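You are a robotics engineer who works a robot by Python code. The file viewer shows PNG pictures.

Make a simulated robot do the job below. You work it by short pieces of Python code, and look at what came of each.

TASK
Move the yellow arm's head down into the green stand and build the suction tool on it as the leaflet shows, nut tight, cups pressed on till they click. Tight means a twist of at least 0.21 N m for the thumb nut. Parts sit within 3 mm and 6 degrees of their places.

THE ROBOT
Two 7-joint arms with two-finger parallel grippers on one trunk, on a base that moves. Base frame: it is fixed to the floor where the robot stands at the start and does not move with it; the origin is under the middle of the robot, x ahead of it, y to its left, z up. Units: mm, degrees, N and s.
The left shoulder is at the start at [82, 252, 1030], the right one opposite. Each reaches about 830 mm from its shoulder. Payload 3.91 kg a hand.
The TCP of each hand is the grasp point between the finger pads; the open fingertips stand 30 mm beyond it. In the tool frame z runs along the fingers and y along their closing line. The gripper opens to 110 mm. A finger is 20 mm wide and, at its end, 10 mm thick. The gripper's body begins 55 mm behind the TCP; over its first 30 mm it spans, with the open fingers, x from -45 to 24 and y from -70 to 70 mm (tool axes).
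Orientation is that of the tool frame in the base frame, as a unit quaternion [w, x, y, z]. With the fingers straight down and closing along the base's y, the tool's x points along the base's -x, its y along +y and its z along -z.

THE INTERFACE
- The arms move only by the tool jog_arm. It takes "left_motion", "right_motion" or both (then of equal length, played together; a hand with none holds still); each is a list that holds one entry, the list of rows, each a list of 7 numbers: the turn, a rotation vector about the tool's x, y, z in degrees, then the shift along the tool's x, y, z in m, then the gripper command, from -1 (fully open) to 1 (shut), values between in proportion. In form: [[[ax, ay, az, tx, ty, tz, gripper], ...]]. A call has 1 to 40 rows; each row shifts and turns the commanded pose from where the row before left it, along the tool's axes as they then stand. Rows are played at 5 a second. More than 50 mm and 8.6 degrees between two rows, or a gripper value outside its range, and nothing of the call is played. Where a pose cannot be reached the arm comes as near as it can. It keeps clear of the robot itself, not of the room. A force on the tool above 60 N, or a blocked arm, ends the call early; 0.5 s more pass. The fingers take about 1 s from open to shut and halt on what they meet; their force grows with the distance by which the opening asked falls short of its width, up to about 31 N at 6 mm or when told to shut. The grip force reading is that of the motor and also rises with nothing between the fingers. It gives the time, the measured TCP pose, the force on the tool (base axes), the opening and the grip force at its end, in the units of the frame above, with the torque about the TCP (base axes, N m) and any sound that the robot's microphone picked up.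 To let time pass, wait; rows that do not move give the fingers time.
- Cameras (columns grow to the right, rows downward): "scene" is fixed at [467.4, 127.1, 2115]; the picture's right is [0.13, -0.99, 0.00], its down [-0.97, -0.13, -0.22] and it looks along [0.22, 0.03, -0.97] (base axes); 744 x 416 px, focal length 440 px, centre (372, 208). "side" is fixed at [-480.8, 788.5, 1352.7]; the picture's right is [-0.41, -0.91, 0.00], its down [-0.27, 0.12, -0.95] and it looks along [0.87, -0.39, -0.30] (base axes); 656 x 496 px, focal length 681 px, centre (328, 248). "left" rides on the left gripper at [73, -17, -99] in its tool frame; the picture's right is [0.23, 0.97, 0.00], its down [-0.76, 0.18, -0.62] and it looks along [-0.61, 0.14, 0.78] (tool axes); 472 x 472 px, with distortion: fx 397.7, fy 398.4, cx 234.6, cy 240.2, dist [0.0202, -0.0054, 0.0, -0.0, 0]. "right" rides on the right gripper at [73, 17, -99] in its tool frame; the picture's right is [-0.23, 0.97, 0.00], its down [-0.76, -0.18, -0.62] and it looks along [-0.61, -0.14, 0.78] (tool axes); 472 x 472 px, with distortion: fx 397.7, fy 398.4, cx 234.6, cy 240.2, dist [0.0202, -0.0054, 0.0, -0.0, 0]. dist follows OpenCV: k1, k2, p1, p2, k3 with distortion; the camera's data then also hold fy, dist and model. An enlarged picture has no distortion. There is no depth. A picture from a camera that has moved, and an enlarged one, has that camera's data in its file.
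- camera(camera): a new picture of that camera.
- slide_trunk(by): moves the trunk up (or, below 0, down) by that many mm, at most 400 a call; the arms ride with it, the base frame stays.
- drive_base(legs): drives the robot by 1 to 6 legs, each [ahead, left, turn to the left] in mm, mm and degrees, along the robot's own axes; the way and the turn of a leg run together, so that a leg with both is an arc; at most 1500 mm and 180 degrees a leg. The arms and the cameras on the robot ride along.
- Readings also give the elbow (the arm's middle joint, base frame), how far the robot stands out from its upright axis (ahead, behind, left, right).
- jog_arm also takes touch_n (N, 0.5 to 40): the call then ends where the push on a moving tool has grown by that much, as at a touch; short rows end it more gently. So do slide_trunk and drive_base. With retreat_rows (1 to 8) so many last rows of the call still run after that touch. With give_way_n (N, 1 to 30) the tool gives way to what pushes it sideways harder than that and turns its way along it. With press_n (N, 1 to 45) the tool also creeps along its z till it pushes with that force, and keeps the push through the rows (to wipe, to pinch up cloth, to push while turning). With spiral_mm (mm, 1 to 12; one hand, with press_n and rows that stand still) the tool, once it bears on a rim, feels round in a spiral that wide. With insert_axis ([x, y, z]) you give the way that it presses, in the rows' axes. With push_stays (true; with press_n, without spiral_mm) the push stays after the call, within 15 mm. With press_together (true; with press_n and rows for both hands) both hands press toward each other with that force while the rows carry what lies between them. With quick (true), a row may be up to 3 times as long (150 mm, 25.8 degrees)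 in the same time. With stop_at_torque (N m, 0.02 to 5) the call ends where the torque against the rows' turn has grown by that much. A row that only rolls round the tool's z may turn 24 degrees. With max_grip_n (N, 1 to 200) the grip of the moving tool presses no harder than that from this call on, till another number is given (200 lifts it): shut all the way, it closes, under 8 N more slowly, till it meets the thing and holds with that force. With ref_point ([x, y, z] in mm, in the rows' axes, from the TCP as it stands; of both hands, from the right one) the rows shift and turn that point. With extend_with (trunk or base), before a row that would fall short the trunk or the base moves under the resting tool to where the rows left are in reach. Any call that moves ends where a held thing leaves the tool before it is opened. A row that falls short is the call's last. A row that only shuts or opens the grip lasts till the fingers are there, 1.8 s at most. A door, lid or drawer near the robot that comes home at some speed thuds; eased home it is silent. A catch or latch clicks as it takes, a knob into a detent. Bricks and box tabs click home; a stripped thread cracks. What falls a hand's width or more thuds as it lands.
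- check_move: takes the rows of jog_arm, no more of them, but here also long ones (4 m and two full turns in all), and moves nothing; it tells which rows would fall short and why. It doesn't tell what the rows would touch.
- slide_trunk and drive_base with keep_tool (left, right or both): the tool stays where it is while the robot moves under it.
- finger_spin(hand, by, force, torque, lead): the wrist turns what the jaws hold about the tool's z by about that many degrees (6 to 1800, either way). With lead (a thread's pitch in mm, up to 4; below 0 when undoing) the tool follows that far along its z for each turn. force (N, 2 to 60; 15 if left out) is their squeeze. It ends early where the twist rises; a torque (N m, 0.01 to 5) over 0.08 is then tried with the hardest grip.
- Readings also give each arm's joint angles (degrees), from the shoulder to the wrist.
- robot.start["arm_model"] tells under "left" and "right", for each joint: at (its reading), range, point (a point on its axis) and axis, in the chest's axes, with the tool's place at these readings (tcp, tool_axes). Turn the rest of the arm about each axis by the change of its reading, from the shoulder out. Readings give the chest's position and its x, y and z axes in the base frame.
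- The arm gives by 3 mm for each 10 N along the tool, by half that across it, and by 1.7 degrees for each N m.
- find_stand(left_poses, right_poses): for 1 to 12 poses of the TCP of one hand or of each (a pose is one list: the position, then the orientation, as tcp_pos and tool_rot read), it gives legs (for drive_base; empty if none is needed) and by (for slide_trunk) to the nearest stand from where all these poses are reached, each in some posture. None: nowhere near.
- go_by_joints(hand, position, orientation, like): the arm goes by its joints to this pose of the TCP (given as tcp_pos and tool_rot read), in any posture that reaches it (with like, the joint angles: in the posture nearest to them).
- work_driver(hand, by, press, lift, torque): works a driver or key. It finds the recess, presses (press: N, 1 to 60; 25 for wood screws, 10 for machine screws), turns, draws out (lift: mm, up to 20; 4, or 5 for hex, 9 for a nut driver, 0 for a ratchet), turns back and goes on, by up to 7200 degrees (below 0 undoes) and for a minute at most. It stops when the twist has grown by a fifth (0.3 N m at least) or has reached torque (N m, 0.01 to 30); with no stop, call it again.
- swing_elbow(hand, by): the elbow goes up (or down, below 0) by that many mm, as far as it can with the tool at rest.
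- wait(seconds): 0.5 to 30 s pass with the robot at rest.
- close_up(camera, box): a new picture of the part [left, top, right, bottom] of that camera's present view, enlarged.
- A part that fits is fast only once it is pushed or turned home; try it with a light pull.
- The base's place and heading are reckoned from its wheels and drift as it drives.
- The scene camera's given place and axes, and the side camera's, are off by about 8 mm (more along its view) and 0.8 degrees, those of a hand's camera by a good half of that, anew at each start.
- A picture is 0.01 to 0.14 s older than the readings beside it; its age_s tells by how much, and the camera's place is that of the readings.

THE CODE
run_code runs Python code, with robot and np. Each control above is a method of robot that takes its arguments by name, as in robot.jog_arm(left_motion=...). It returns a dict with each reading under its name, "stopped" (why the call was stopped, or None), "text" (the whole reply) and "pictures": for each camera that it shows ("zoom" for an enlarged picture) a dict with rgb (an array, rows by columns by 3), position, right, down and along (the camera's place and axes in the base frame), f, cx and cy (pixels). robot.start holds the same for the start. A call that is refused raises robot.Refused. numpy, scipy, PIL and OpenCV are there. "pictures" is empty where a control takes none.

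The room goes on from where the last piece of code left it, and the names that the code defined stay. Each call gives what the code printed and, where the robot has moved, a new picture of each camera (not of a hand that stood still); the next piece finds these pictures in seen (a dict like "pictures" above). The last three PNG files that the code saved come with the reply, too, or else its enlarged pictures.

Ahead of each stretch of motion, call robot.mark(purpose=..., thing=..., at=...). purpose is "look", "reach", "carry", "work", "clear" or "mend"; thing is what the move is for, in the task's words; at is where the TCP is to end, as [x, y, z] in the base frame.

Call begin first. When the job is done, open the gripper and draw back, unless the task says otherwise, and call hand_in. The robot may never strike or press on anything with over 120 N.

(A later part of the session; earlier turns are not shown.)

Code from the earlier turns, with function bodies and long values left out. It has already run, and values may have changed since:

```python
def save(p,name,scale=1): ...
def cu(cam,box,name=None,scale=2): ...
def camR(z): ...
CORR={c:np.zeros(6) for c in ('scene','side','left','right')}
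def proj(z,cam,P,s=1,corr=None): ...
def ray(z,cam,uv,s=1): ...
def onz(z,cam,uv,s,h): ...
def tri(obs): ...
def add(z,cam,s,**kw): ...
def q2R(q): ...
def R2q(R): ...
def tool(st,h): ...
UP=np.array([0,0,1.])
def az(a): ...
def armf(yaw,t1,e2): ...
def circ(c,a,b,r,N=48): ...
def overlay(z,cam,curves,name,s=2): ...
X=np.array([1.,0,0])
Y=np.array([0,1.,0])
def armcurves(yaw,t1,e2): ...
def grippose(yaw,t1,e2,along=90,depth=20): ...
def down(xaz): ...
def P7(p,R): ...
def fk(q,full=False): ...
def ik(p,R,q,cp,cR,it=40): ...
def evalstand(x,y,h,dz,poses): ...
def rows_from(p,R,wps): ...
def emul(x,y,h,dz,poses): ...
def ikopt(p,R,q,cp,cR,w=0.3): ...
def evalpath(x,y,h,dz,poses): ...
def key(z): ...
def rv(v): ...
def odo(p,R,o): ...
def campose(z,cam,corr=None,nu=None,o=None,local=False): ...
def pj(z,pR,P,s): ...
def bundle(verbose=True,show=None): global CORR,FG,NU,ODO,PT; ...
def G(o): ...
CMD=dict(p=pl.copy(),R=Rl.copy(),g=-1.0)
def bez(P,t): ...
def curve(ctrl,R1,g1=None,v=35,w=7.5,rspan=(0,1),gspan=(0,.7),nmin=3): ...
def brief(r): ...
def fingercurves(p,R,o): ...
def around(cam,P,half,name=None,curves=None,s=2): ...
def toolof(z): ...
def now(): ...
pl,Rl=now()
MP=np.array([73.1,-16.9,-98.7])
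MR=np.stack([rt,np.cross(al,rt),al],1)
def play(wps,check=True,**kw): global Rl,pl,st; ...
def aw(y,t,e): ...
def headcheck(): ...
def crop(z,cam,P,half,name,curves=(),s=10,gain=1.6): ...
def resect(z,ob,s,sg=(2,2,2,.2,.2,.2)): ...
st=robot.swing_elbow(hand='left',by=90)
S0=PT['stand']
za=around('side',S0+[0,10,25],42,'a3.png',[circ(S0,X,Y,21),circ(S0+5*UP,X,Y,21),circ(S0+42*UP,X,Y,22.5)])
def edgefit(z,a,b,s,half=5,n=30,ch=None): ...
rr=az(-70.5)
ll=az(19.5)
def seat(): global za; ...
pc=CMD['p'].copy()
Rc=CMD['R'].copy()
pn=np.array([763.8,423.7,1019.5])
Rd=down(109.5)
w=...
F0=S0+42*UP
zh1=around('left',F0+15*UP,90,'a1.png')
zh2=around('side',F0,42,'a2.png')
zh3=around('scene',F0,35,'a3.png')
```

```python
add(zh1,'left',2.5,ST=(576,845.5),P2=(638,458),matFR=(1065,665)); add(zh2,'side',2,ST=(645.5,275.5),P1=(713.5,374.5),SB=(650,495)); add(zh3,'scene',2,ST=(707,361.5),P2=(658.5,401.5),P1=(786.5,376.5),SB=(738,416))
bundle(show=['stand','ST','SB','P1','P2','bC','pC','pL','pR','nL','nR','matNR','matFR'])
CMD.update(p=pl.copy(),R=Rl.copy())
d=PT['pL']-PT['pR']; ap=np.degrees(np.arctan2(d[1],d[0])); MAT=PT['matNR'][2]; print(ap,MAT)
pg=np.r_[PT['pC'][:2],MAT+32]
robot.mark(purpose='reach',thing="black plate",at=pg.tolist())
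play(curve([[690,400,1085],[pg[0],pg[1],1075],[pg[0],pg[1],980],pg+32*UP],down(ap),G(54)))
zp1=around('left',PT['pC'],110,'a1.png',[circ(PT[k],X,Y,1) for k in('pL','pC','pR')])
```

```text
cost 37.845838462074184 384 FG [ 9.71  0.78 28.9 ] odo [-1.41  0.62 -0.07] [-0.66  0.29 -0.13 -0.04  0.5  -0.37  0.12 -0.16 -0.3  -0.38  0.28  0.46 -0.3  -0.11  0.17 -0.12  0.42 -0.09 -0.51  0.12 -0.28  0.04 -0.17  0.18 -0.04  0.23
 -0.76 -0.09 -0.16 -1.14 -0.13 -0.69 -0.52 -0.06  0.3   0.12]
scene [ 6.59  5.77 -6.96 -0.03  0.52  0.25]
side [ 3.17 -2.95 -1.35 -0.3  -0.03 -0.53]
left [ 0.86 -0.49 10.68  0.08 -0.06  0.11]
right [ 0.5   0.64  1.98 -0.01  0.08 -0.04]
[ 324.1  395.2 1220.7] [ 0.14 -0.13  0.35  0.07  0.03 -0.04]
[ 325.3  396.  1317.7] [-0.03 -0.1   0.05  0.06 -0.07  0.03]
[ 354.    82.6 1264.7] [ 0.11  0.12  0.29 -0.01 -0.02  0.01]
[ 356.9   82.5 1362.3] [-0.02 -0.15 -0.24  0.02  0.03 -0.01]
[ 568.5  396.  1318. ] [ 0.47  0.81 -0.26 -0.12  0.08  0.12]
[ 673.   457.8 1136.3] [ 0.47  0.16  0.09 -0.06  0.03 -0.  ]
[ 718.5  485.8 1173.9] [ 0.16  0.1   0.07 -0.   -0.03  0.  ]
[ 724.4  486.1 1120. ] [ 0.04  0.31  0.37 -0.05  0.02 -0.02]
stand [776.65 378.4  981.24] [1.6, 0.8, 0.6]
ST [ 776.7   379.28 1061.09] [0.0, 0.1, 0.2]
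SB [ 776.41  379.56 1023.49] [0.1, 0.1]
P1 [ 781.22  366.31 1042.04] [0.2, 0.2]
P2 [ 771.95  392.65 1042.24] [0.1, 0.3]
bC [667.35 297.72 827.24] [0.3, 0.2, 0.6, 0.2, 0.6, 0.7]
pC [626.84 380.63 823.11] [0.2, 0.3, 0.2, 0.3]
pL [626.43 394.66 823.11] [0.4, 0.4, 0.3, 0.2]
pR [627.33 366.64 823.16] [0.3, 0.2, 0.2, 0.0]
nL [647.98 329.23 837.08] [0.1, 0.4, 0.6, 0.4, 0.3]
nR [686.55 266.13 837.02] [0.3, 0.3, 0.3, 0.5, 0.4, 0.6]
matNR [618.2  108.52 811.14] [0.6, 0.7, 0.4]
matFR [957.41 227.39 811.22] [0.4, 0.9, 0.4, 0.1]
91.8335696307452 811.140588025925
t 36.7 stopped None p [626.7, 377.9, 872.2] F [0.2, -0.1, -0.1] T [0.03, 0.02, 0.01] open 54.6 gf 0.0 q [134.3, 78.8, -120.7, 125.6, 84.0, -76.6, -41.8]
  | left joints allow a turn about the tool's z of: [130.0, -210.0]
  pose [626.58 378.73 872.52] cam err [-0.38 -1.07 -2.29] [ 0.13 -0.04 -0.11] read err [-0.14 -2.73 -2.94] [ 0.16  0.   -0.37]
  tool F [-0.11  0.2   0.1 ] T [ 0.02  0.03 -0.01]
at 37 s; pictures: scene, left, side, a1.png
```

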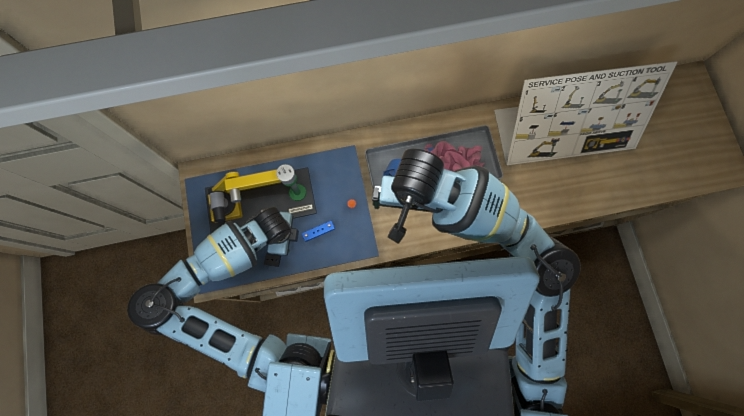

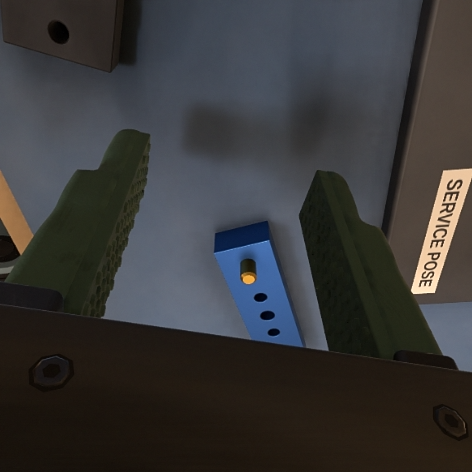

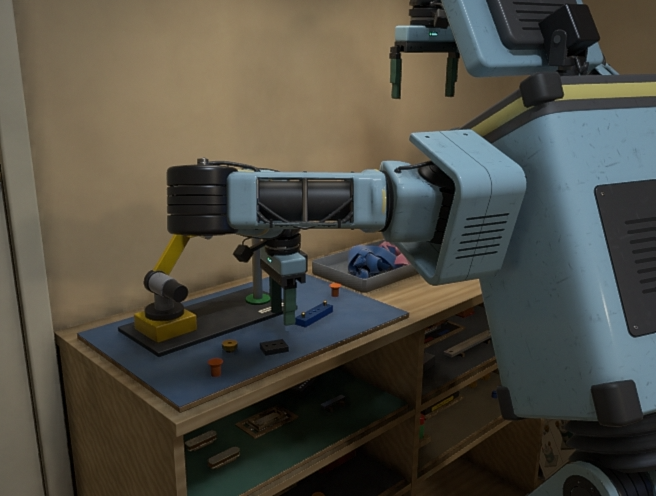

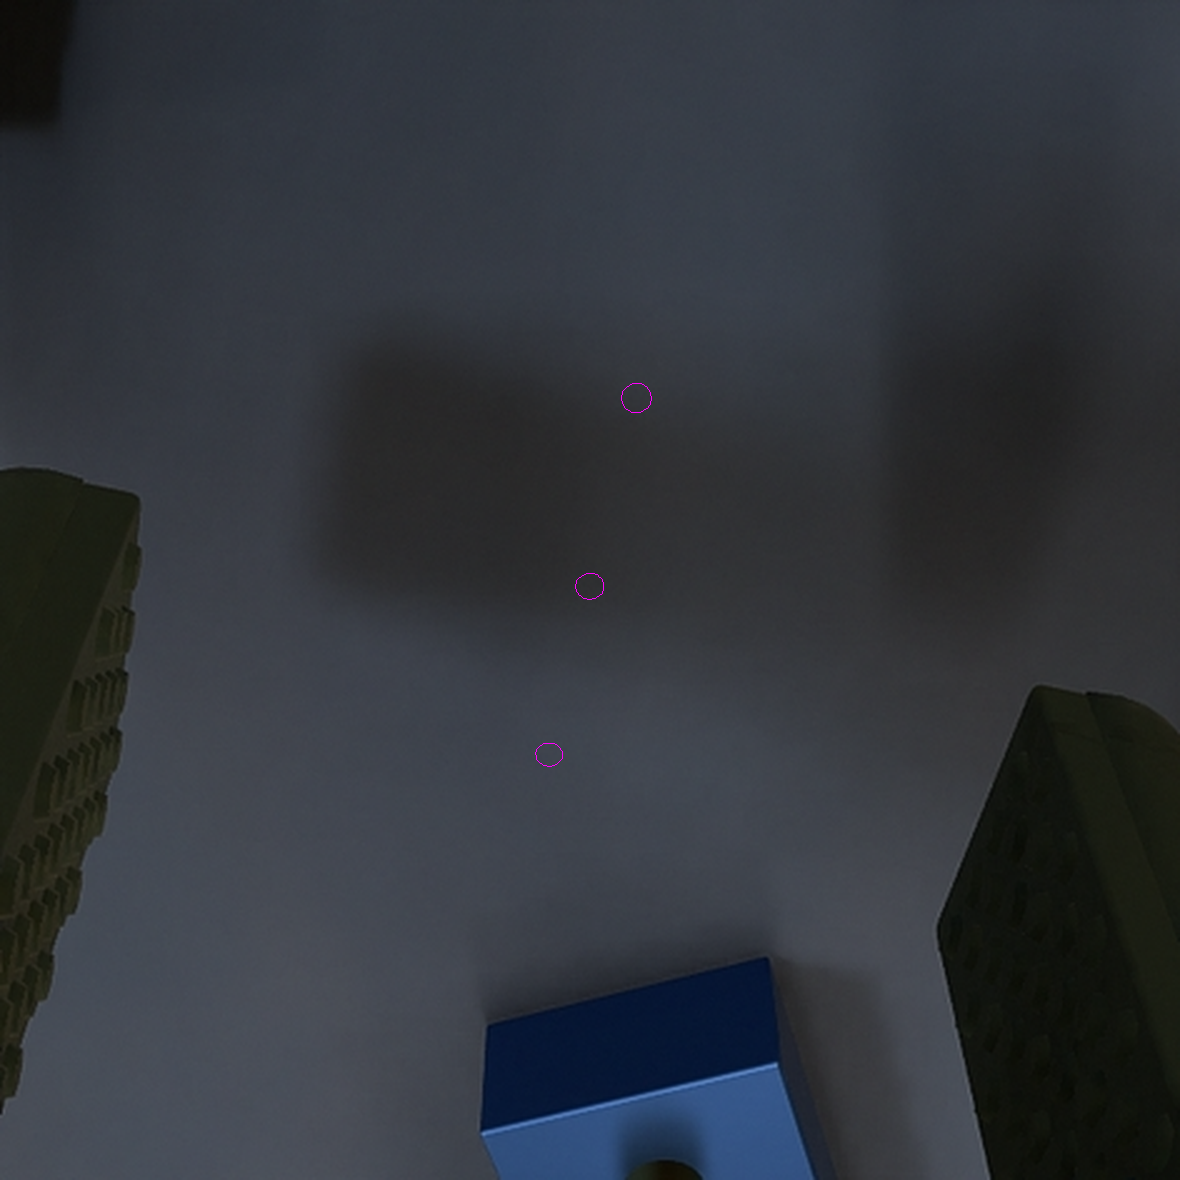

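```python
print(st['text'])
zq1=cu('side',[180,260,380,400]); overlay(zq1,'side',[circ(PT[k],X,Y,2) for k in('nut','cupL','cupR','bC','nL','nR','pC','lNR')],'a1.png')
zq2=cu('side',[220,306,330,389],'a2.png'); zq3=cu('left',[0,0,160,160],'a3.png',2.5)
```

```text
clock: 36.7
left_tcp_pos: [626.7, 377.9, 872.2]
left_tool_rot: [-0.001, 0.698, 0.716, 0.001]
left_contact_force: [0.2, -0.1, -0.1]
left_ft_torque: [0.03, 0.02, 0.01]
left_opening: 54.6
left_grip_force: 0.0
left_joint angles: [134.3, 78.8, -120.7, 125.6, 84.0, -76.6, -41.8]
left_elbow: [399.8, 572.3, 1136.4]
right_tcp_pos: [671.7, 66.6, 1264.6]
right_tool_rot: [0.001, -0.001, 1.0, -0.001]
right_contact_force: [0.2, -0.9, -0.4]
right_ft_torque: [0.0, -0.01, 0.02]
right_opening: 109.9
right_grip_force: 0.0
right_joint angles: [150.6, -5.3, -73.6, 60.8, -65.3, 115.4, -103.5]
right_elbow: [582.5, -193.6, 1311.0]
left joints allow a turn about the tool's z of: [130.0, -210.0]
trunk travel left (down, up): [-391.0, 124.0]
robot x, y, heading: [245.8, -0.4, 0.1]
stands out: [472.0, 294.0, 645.0, 312.0]
chest position: [294.3, 0.5, 1136.1]
chest axes: [[0.8854, 0.0011, -0.4648], [-0.0012, 1.0, 0.0], [0.4648, 0.0006, 0.8854]]
at 37 s; pictures: a1.png, a2.png, a3.png
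```

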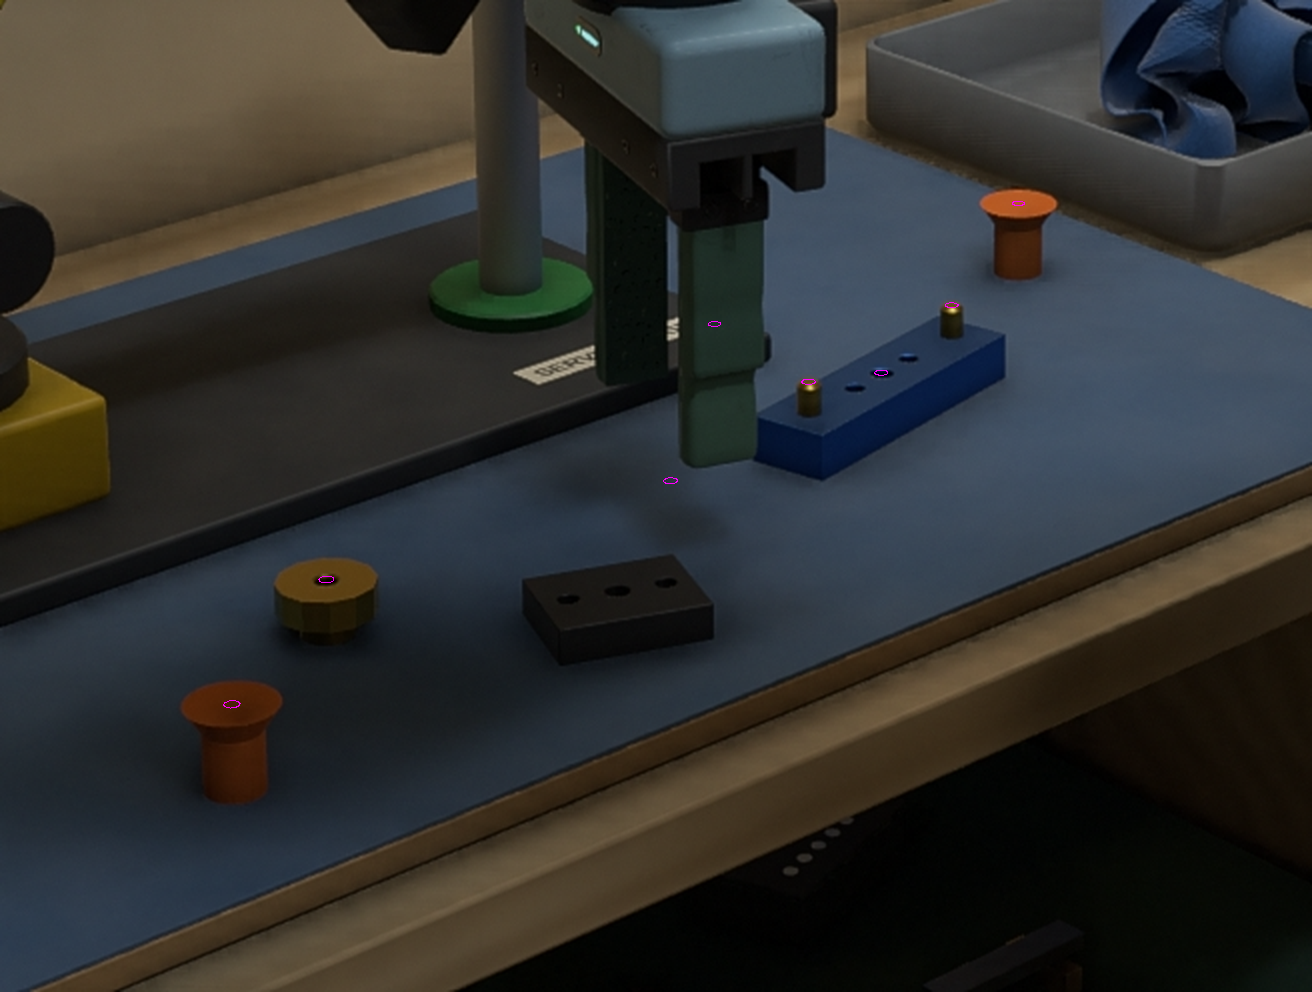

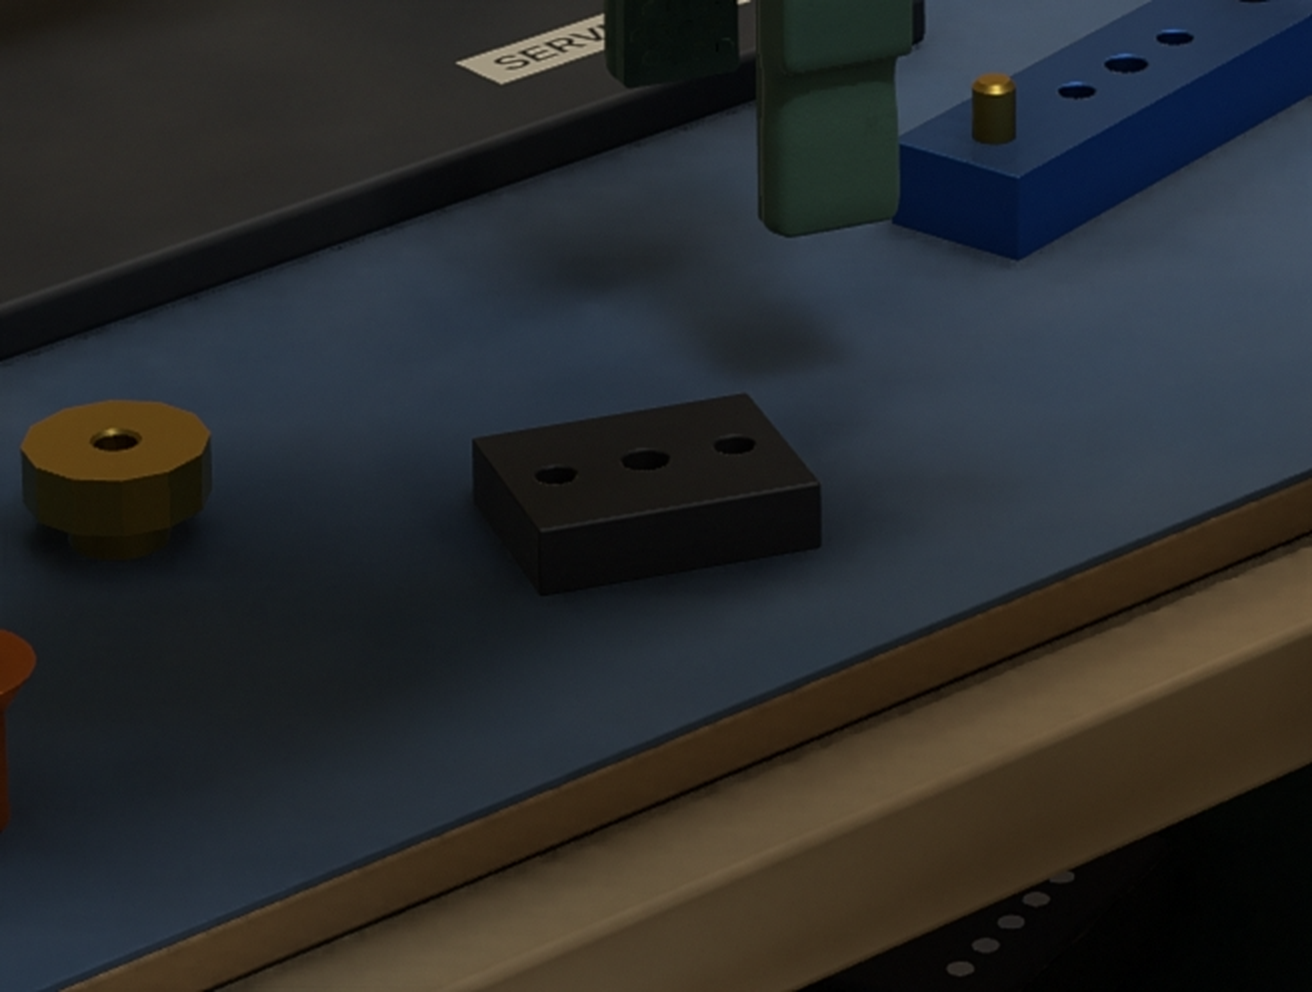

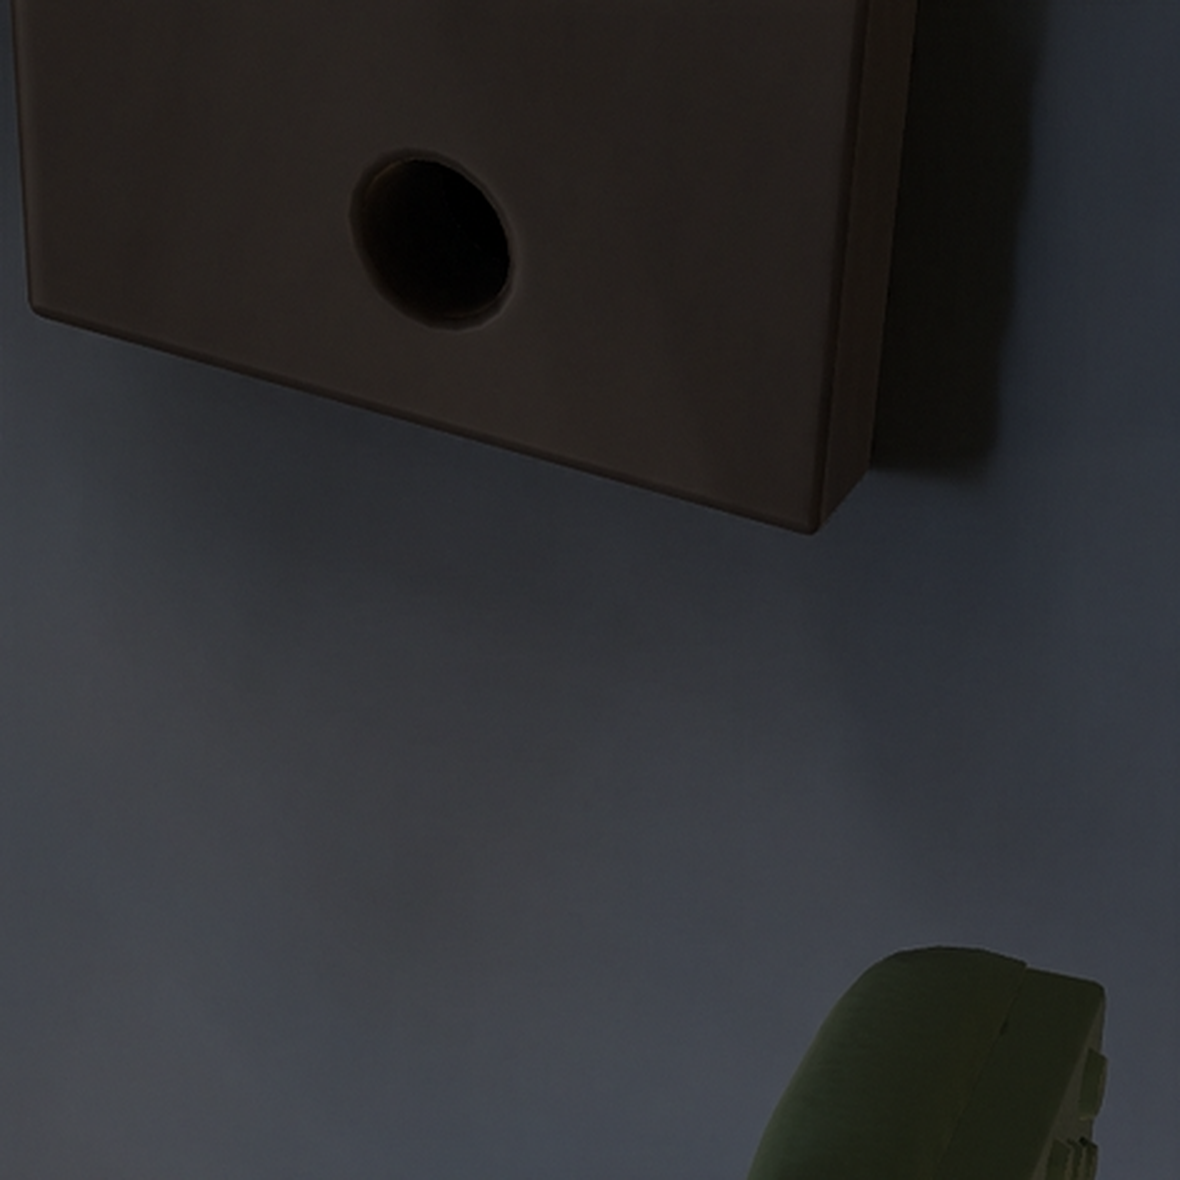

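```python
zt=PT['pC'][2]
q=[onz(zq2,'side',uv,2,zt) for uv in((555.5,474.5),(645.5,459.5),(734,444.5))]; print(q)
q2=[onz(zq3,'left',uv,2.5,zt) for uv in((434,241),(30,314),(816,536))]; print(q2,np.linalg.norm(q2[2]-q2[1]),np.degrees(np.arctan2(*(q2[2]-q2[1])[1::-1])))
d=q[0]-q[2]; print(np.degrees(np.arctan2(d[1],d[0])))
pg=np.r_[q[1][:2],MAT+32]
CMD.update(p=pl.copy())
robot.mark(purpose='reach',thing="black plate",at=pg.tolist())
play(curve([pg+32*UP,pg+20*UP],down(ap),G(54),v=25))
zp1=around('left',q[1],110,'a1.png',[circ(k,X,Y,1) for k in q])
```

```text
[array([565.22, 433.06, 823.11]), array([564.81, 419.02, 823.11]), array([564.47, 405.07, 823.11])]
[array([563.08, 405.82, 823.11]), array([546.07, 398.43, 823.11]), array([579.72, 397.63, 823.11])] 33.660626868495136 -1.3681003352874423
88.4633108367939
t 38.5 stopped None p [566.2, 419.7, 864.7] F [0.9, 0.5, -0.2] T [-0.02, -0.02, 0.0] open 54.6 gf 0.0 q [132.9, 94.8, -119.5, 132.6, 79.0, -80.4, -49.3]
  | left joints allow a turn about the tool's z of: [120.0, -220.0]
  pose [565.95 420.69 865.18] cam err [0.89 2.67 2.52] [ 0.13 -0.09 -0.06] read err [1.39 0.68 1.56] [ 0.24 -0.08 -0.37]
  tool F [0.47 0.91 0.2 ] T [-0.02 -0.02 -0.  ]
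at 38 s; pictures: scene, left, side, a1.png
```

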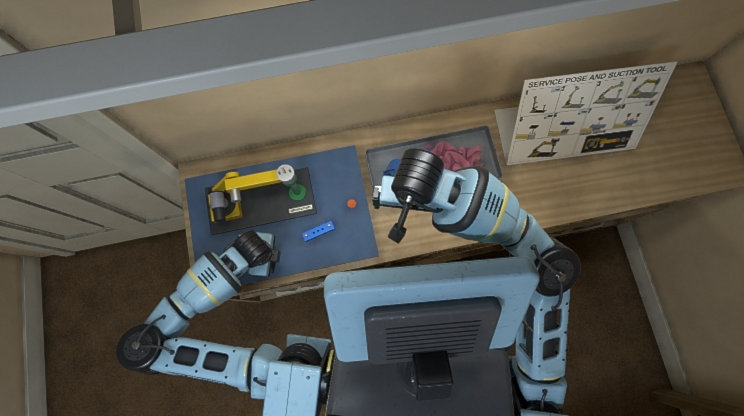

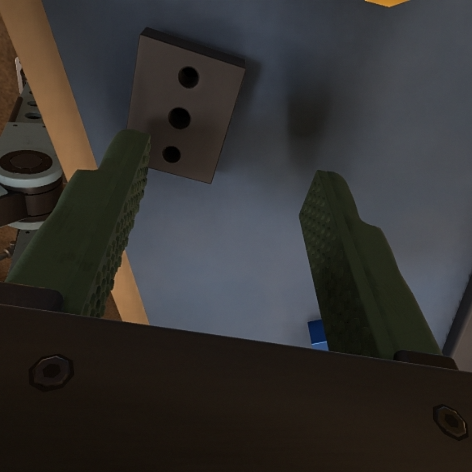

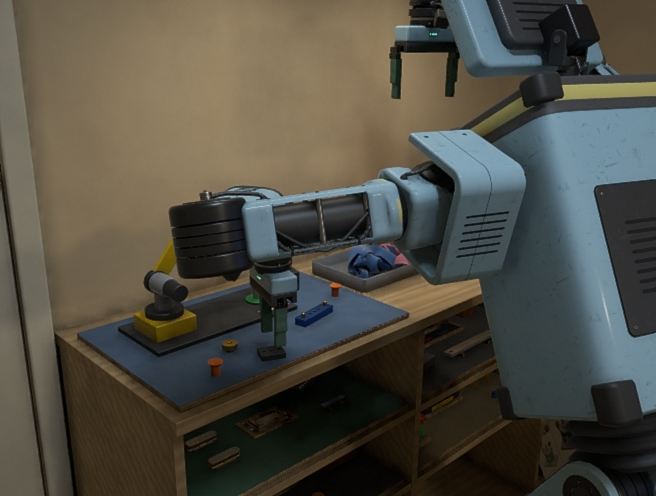

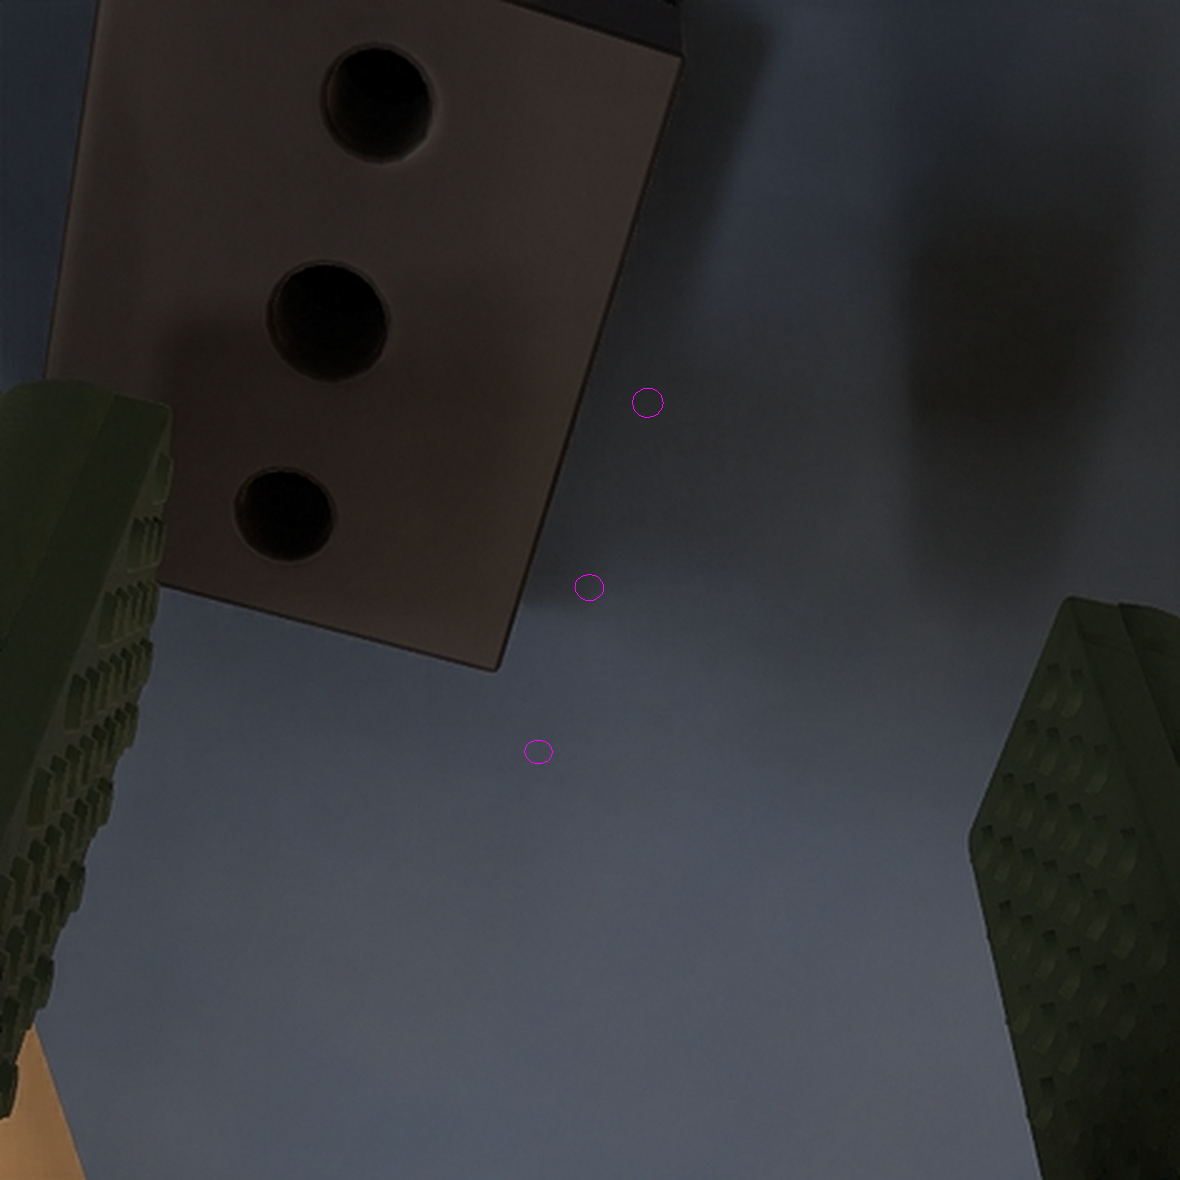

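```python
CMD['p']=CMD['p']+[0.26,1.9,2.6]
qa=[onz(zp1,'left',uv,2.5,zt) for uv in((379,104),(328,321),(285,514.5))]; print(qa)
st=robot.wait(seconds=1.0); brief(st); print(now()[0],CMD['p'])
zp2=around('left',qa[1],110,'a1.png',[circ(k,X,Y,1) for k in qa]); zq2=around('side',qa[1],42,'a2.png',[circ(k,X,Y,1) for k in qa])
```

```text
[array([544.75, 447.2 , 823.11]), array([544.06, 433.23, 823.11]), array([543.53, 419.19, 823.11])]
t 39.5 stopped None p [566.0, 419.6, 864.2] F [0.8, 0.5, -0.2] T [-0.03, 0.01, 0.0] open 54.6 gf 0.0 q [132.9, 94.7, -119.6, 132.7, 79.0, -80.4, -49.2]
  | left_mean force: [-0.29, -0.2, -0.18]
[566.02 419.92 864.6 ] [565.07 420.92 865.74]
at 39 s; pictures: scene, side, a1.png, a2.png
```

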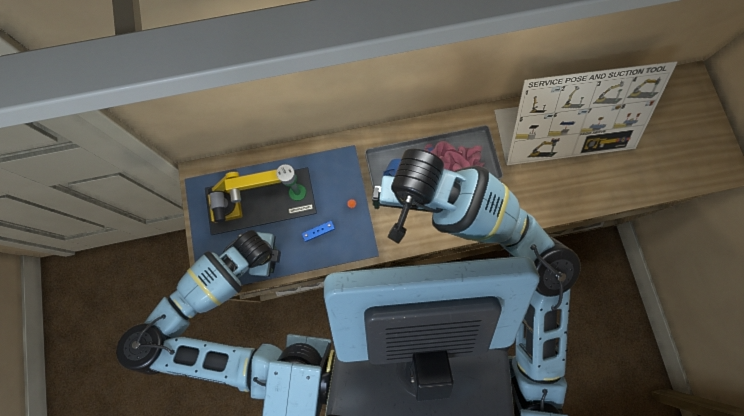

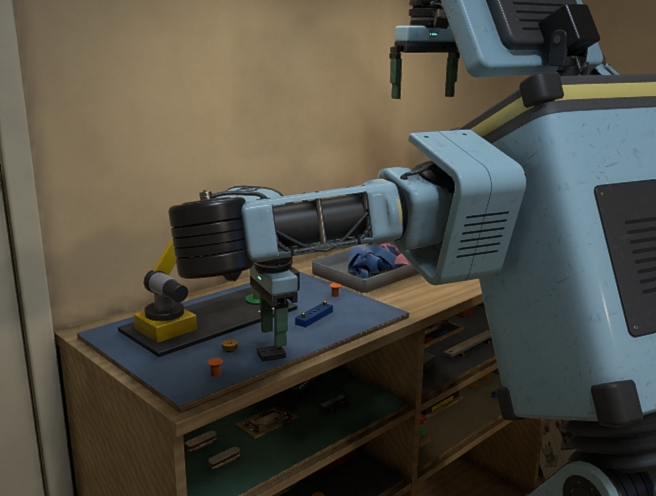

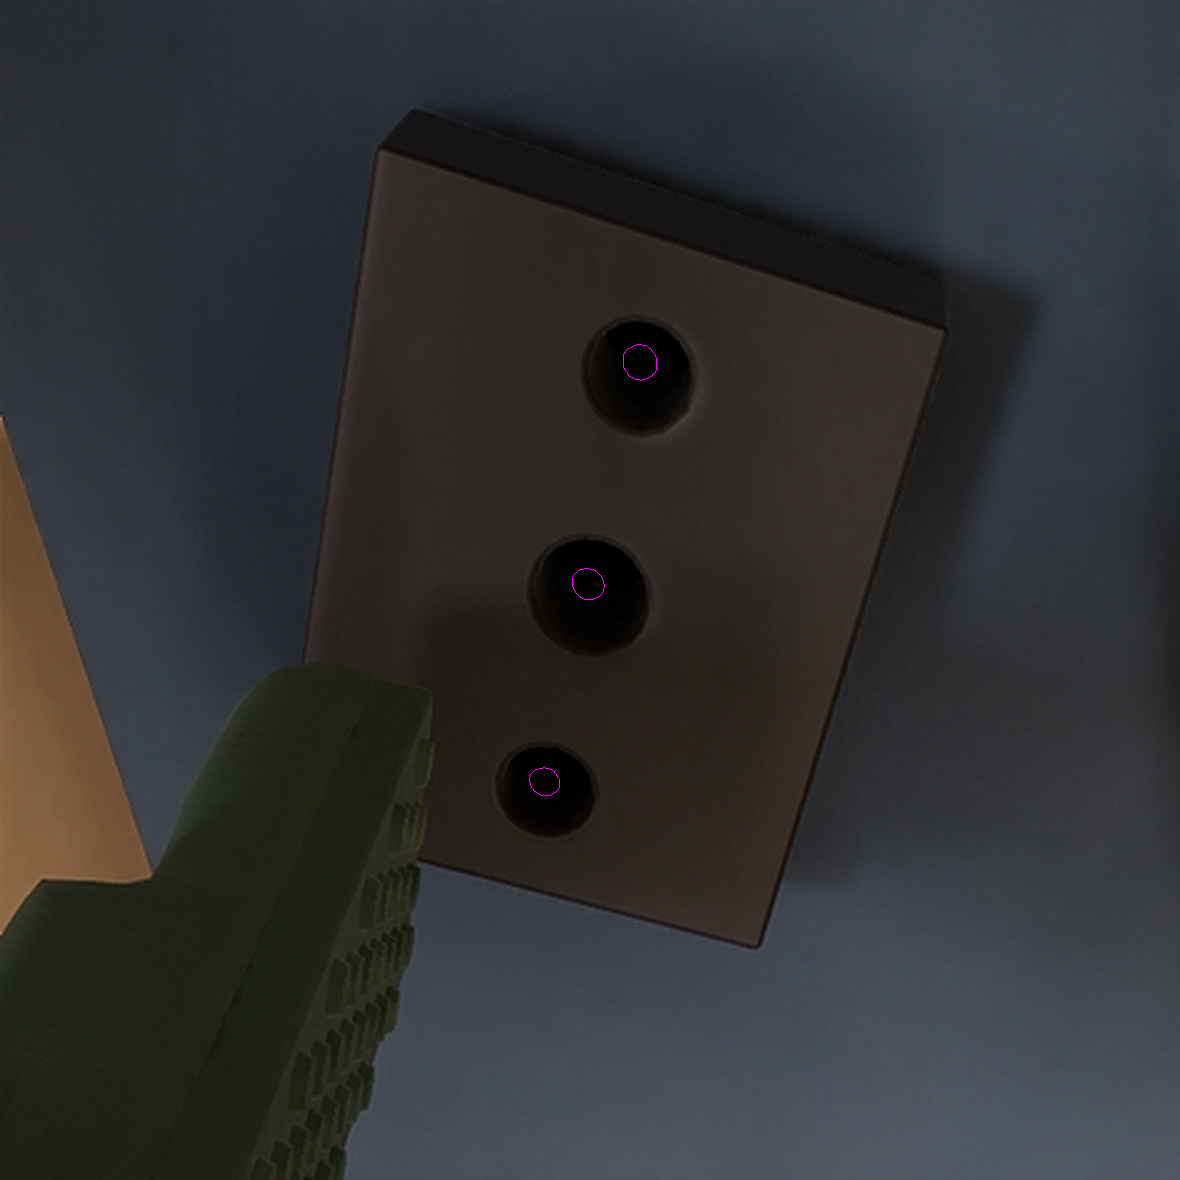

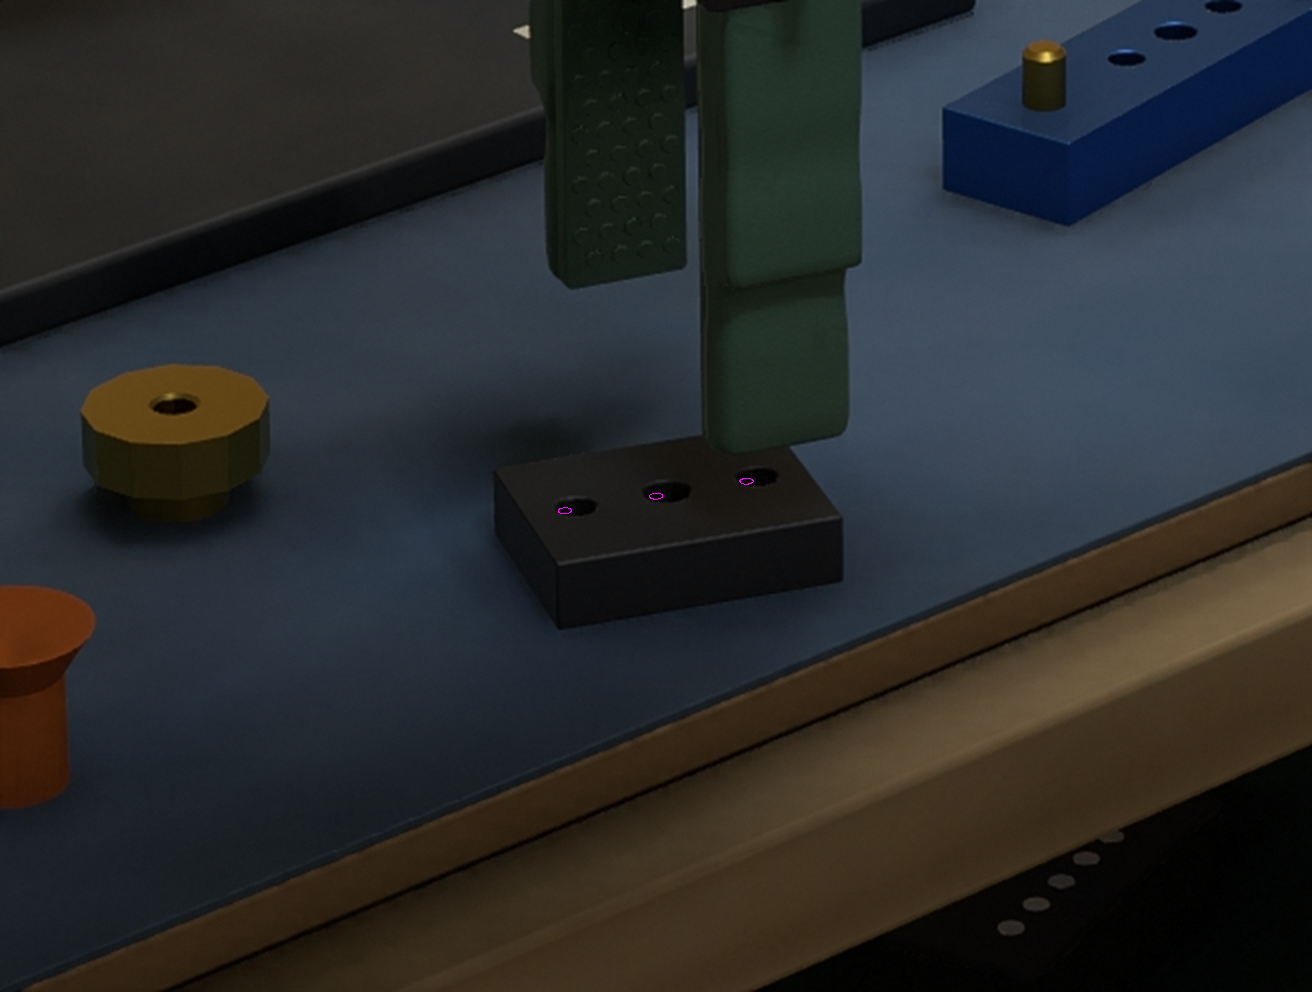

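```python
qa=[onz(zp2,'left',uv,2.5,zt) for uv in((640,377),(589.5,596),(546,791))]; d=qa[0]-qa[2]; ap=np.degrees(np.arctan2(d[1],d[0])); pt,Rt=toolof(zp2); print(qa,ap,np.linalg.norm(d),qa[1]-pt)
pg=np.r_[qa[1][:2]+[-.3,.3],MAT+32.3]
robot.mark(purpose='reach',thing="black plate",at=pg.tolist())
play(curve([pg+23*UP,pg+22*UP,pg],down(ap+.2),G(54),v=5),touch_n=5)
zp3=around('left',qa[1],110,'a1.png',[circ(k,X,Y,1) for k in qa]); zq2=around('side',qa[1],42,'a2.png')
```

```text
[array([544.9 , 446.39, 823.11]), array([544.26, 432.51, 823.11]), array([543.72, 418.56, 823.11])] 87.57196123746085 27.856210166014122 [-21.76  12.58 -41.49]
t 41.8 stopped None p [542.9, 432.1, 842.1] F [-1.3, -0.5, 3.1] T [-0.04, 0.13, 0.05] open 54.5 gf 0.4 q [130.9, 99.6, -122.2, 133.5, 74.9, -77.8, -56.3]
  | left joints allow a turn about the tool's z of: [110.0, -230.0]
  pose [542.88 433.06 842.36] cam err [-1.1   1.22 -0.81] [ 0.25 -0.2  -0.02] read err [-1.06 -0.71 -1.34] [ 0.08 -0.08 -0.04]
  tool F [-0.54 -1.27 -3.1 ] T [ 0.13 -0.04 -0.05]
at 42 s; pictures: scene, left, side, a1.png, a2.png
```

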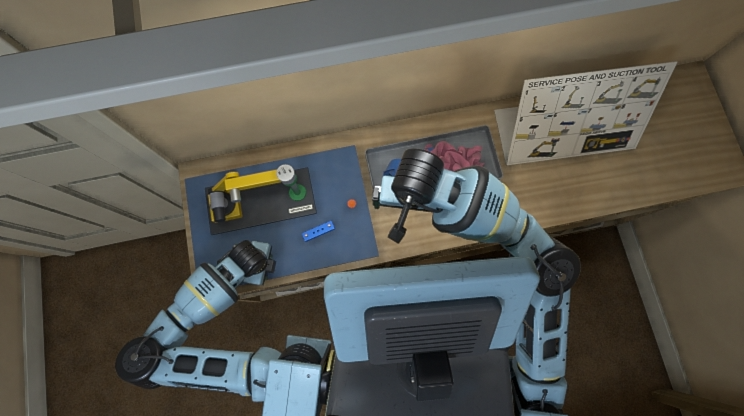

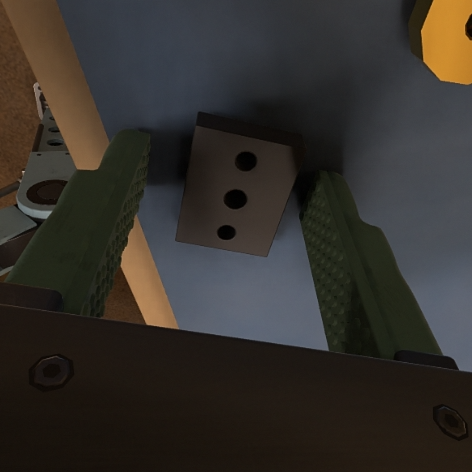

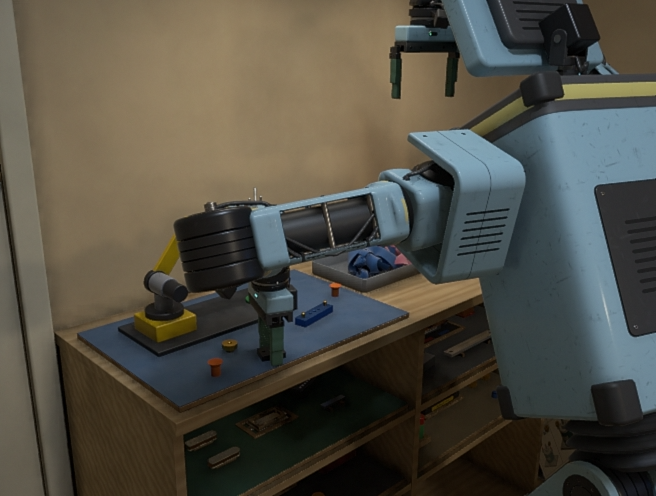

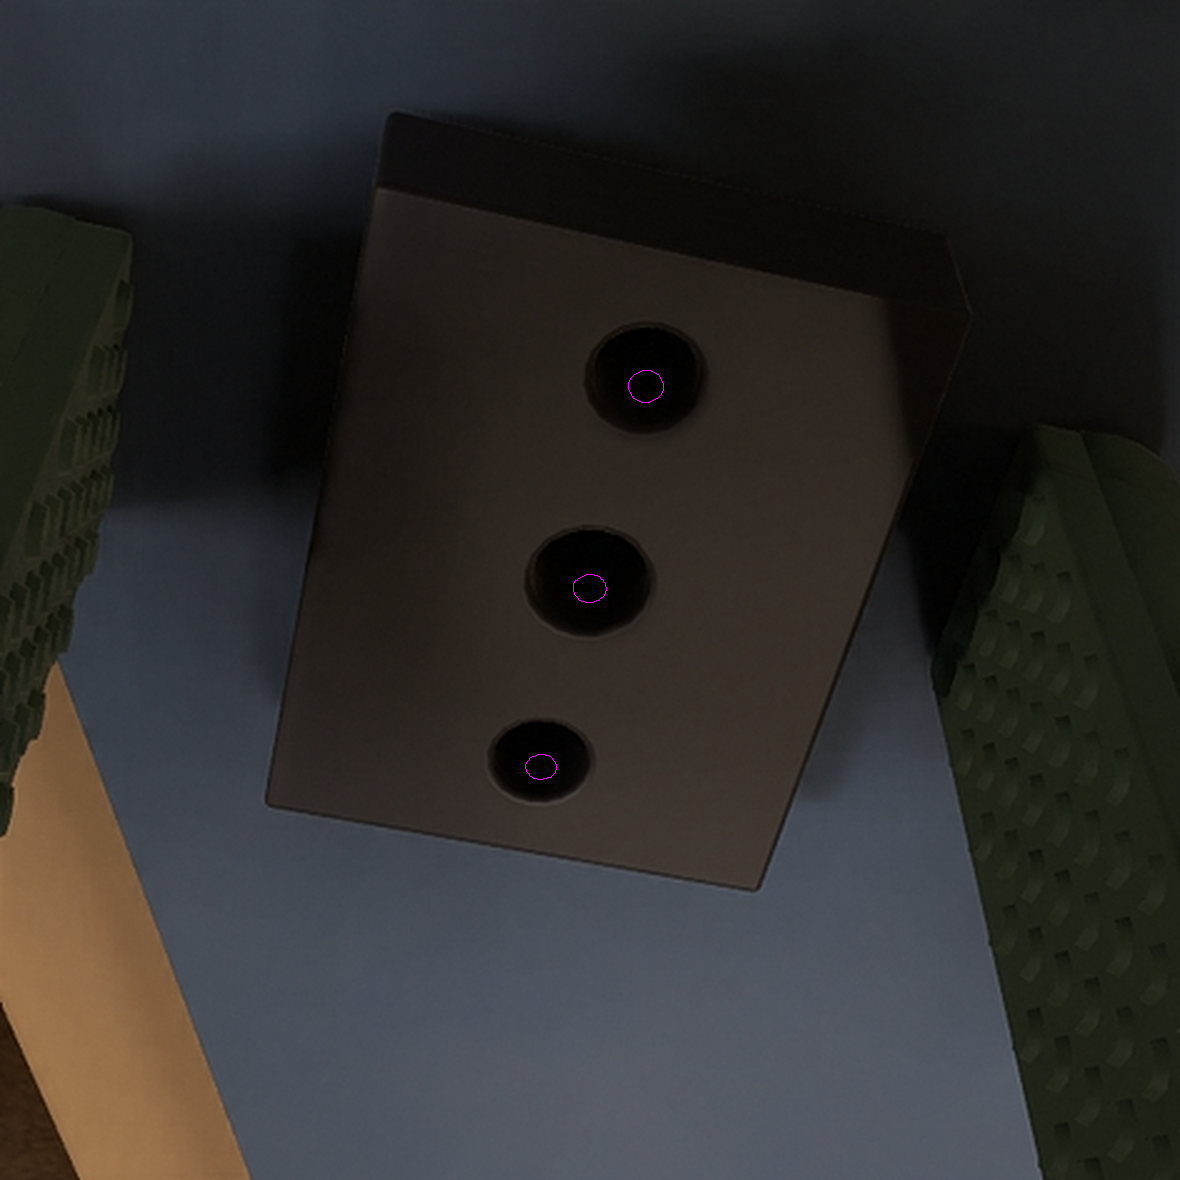

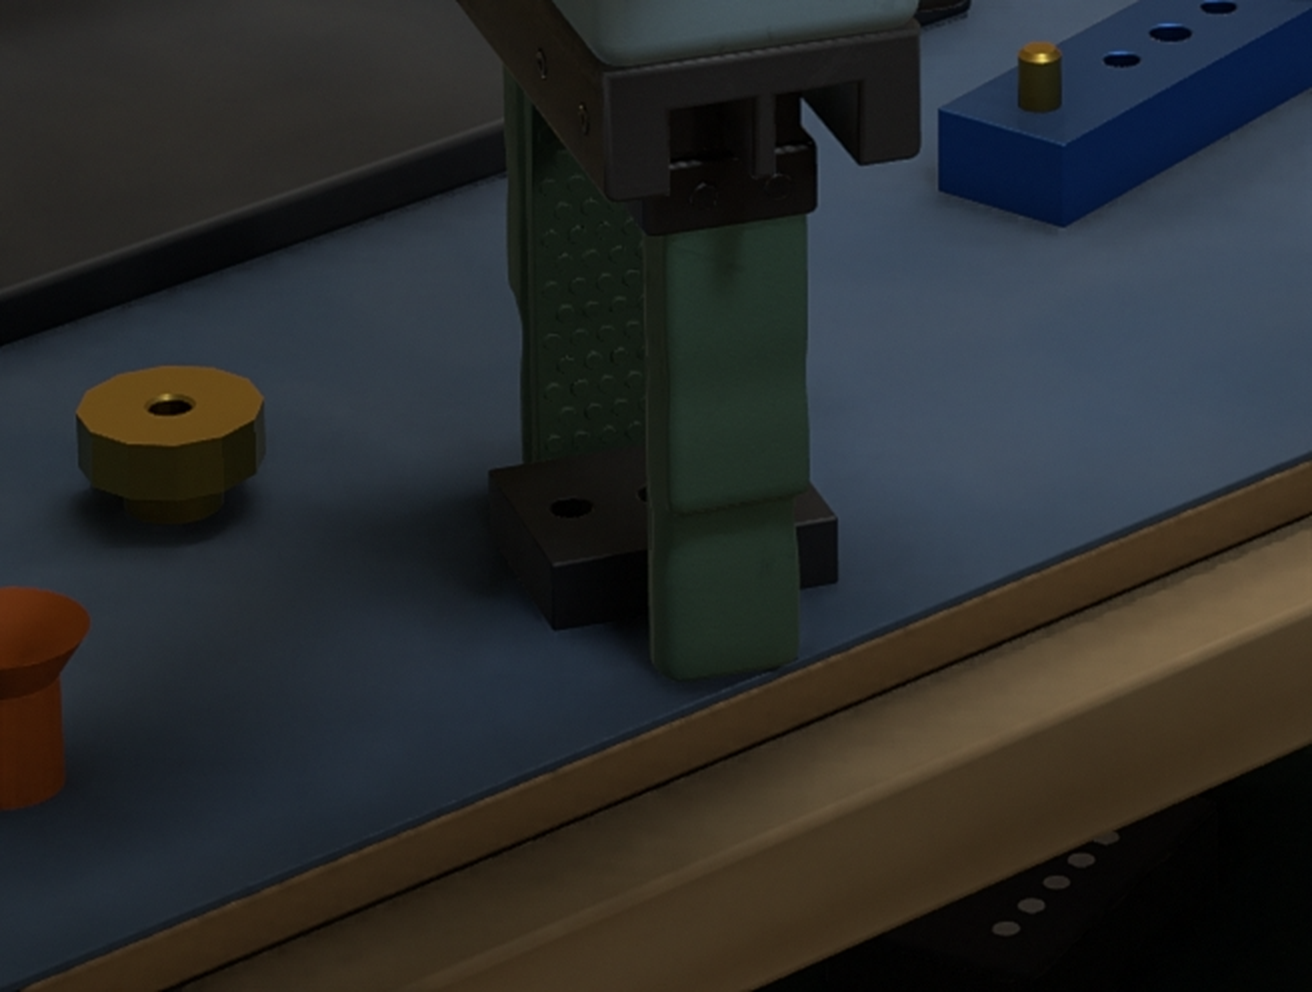

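```python
def lcam():
    c=CORR['left']; return MP+MR@c[:3],MR@rv(c[3:])
def lray(z,uv,s=2.5):
    p,R=lcam(); return p,R@np.array([(uv[0]/s-z['cx'])/z['f'],(uv[1]/s-z['cy'])/z['f'],1])
def lz(z,uv,h,s=2.5):
    p,d=lray(z,uv,s); return p+d*(h-p[2])/d[2]
pg=CMD['p']+[1.0,0,2.6]
play([(pg,CMD['R'],G(50)),(pg,CMD['R'],1.0)])
zp3=cu('left',[130,90,330,290],'a1.png',2.5)
```

```text
t 42.6 stopped None p [543.6, 433.1, 844.9] F [0.0, 0.3, 0.0] T [0.02, -0.02, 0.02] open 33.6 gf 31.0 q [131.0, 99.6, -121.8, 133.2, 75.4, -78.1, -56.6]
  | left joints allow a turn about the tool's z of: [110.0, -230.0]
  pose [544.1  433.26 844.01] cam err [-0.36  0.61 -2.92] [0.06 0.02 0.08] read err [-1.36  0.29 -1.14] [ 0.08  0.08 -0.04]
  tool F [ 0.3  -0.01  0.  ] T [-0.02  0.02 -0.02]
at 43 s; pictures: scene, left, side, a1.png
```

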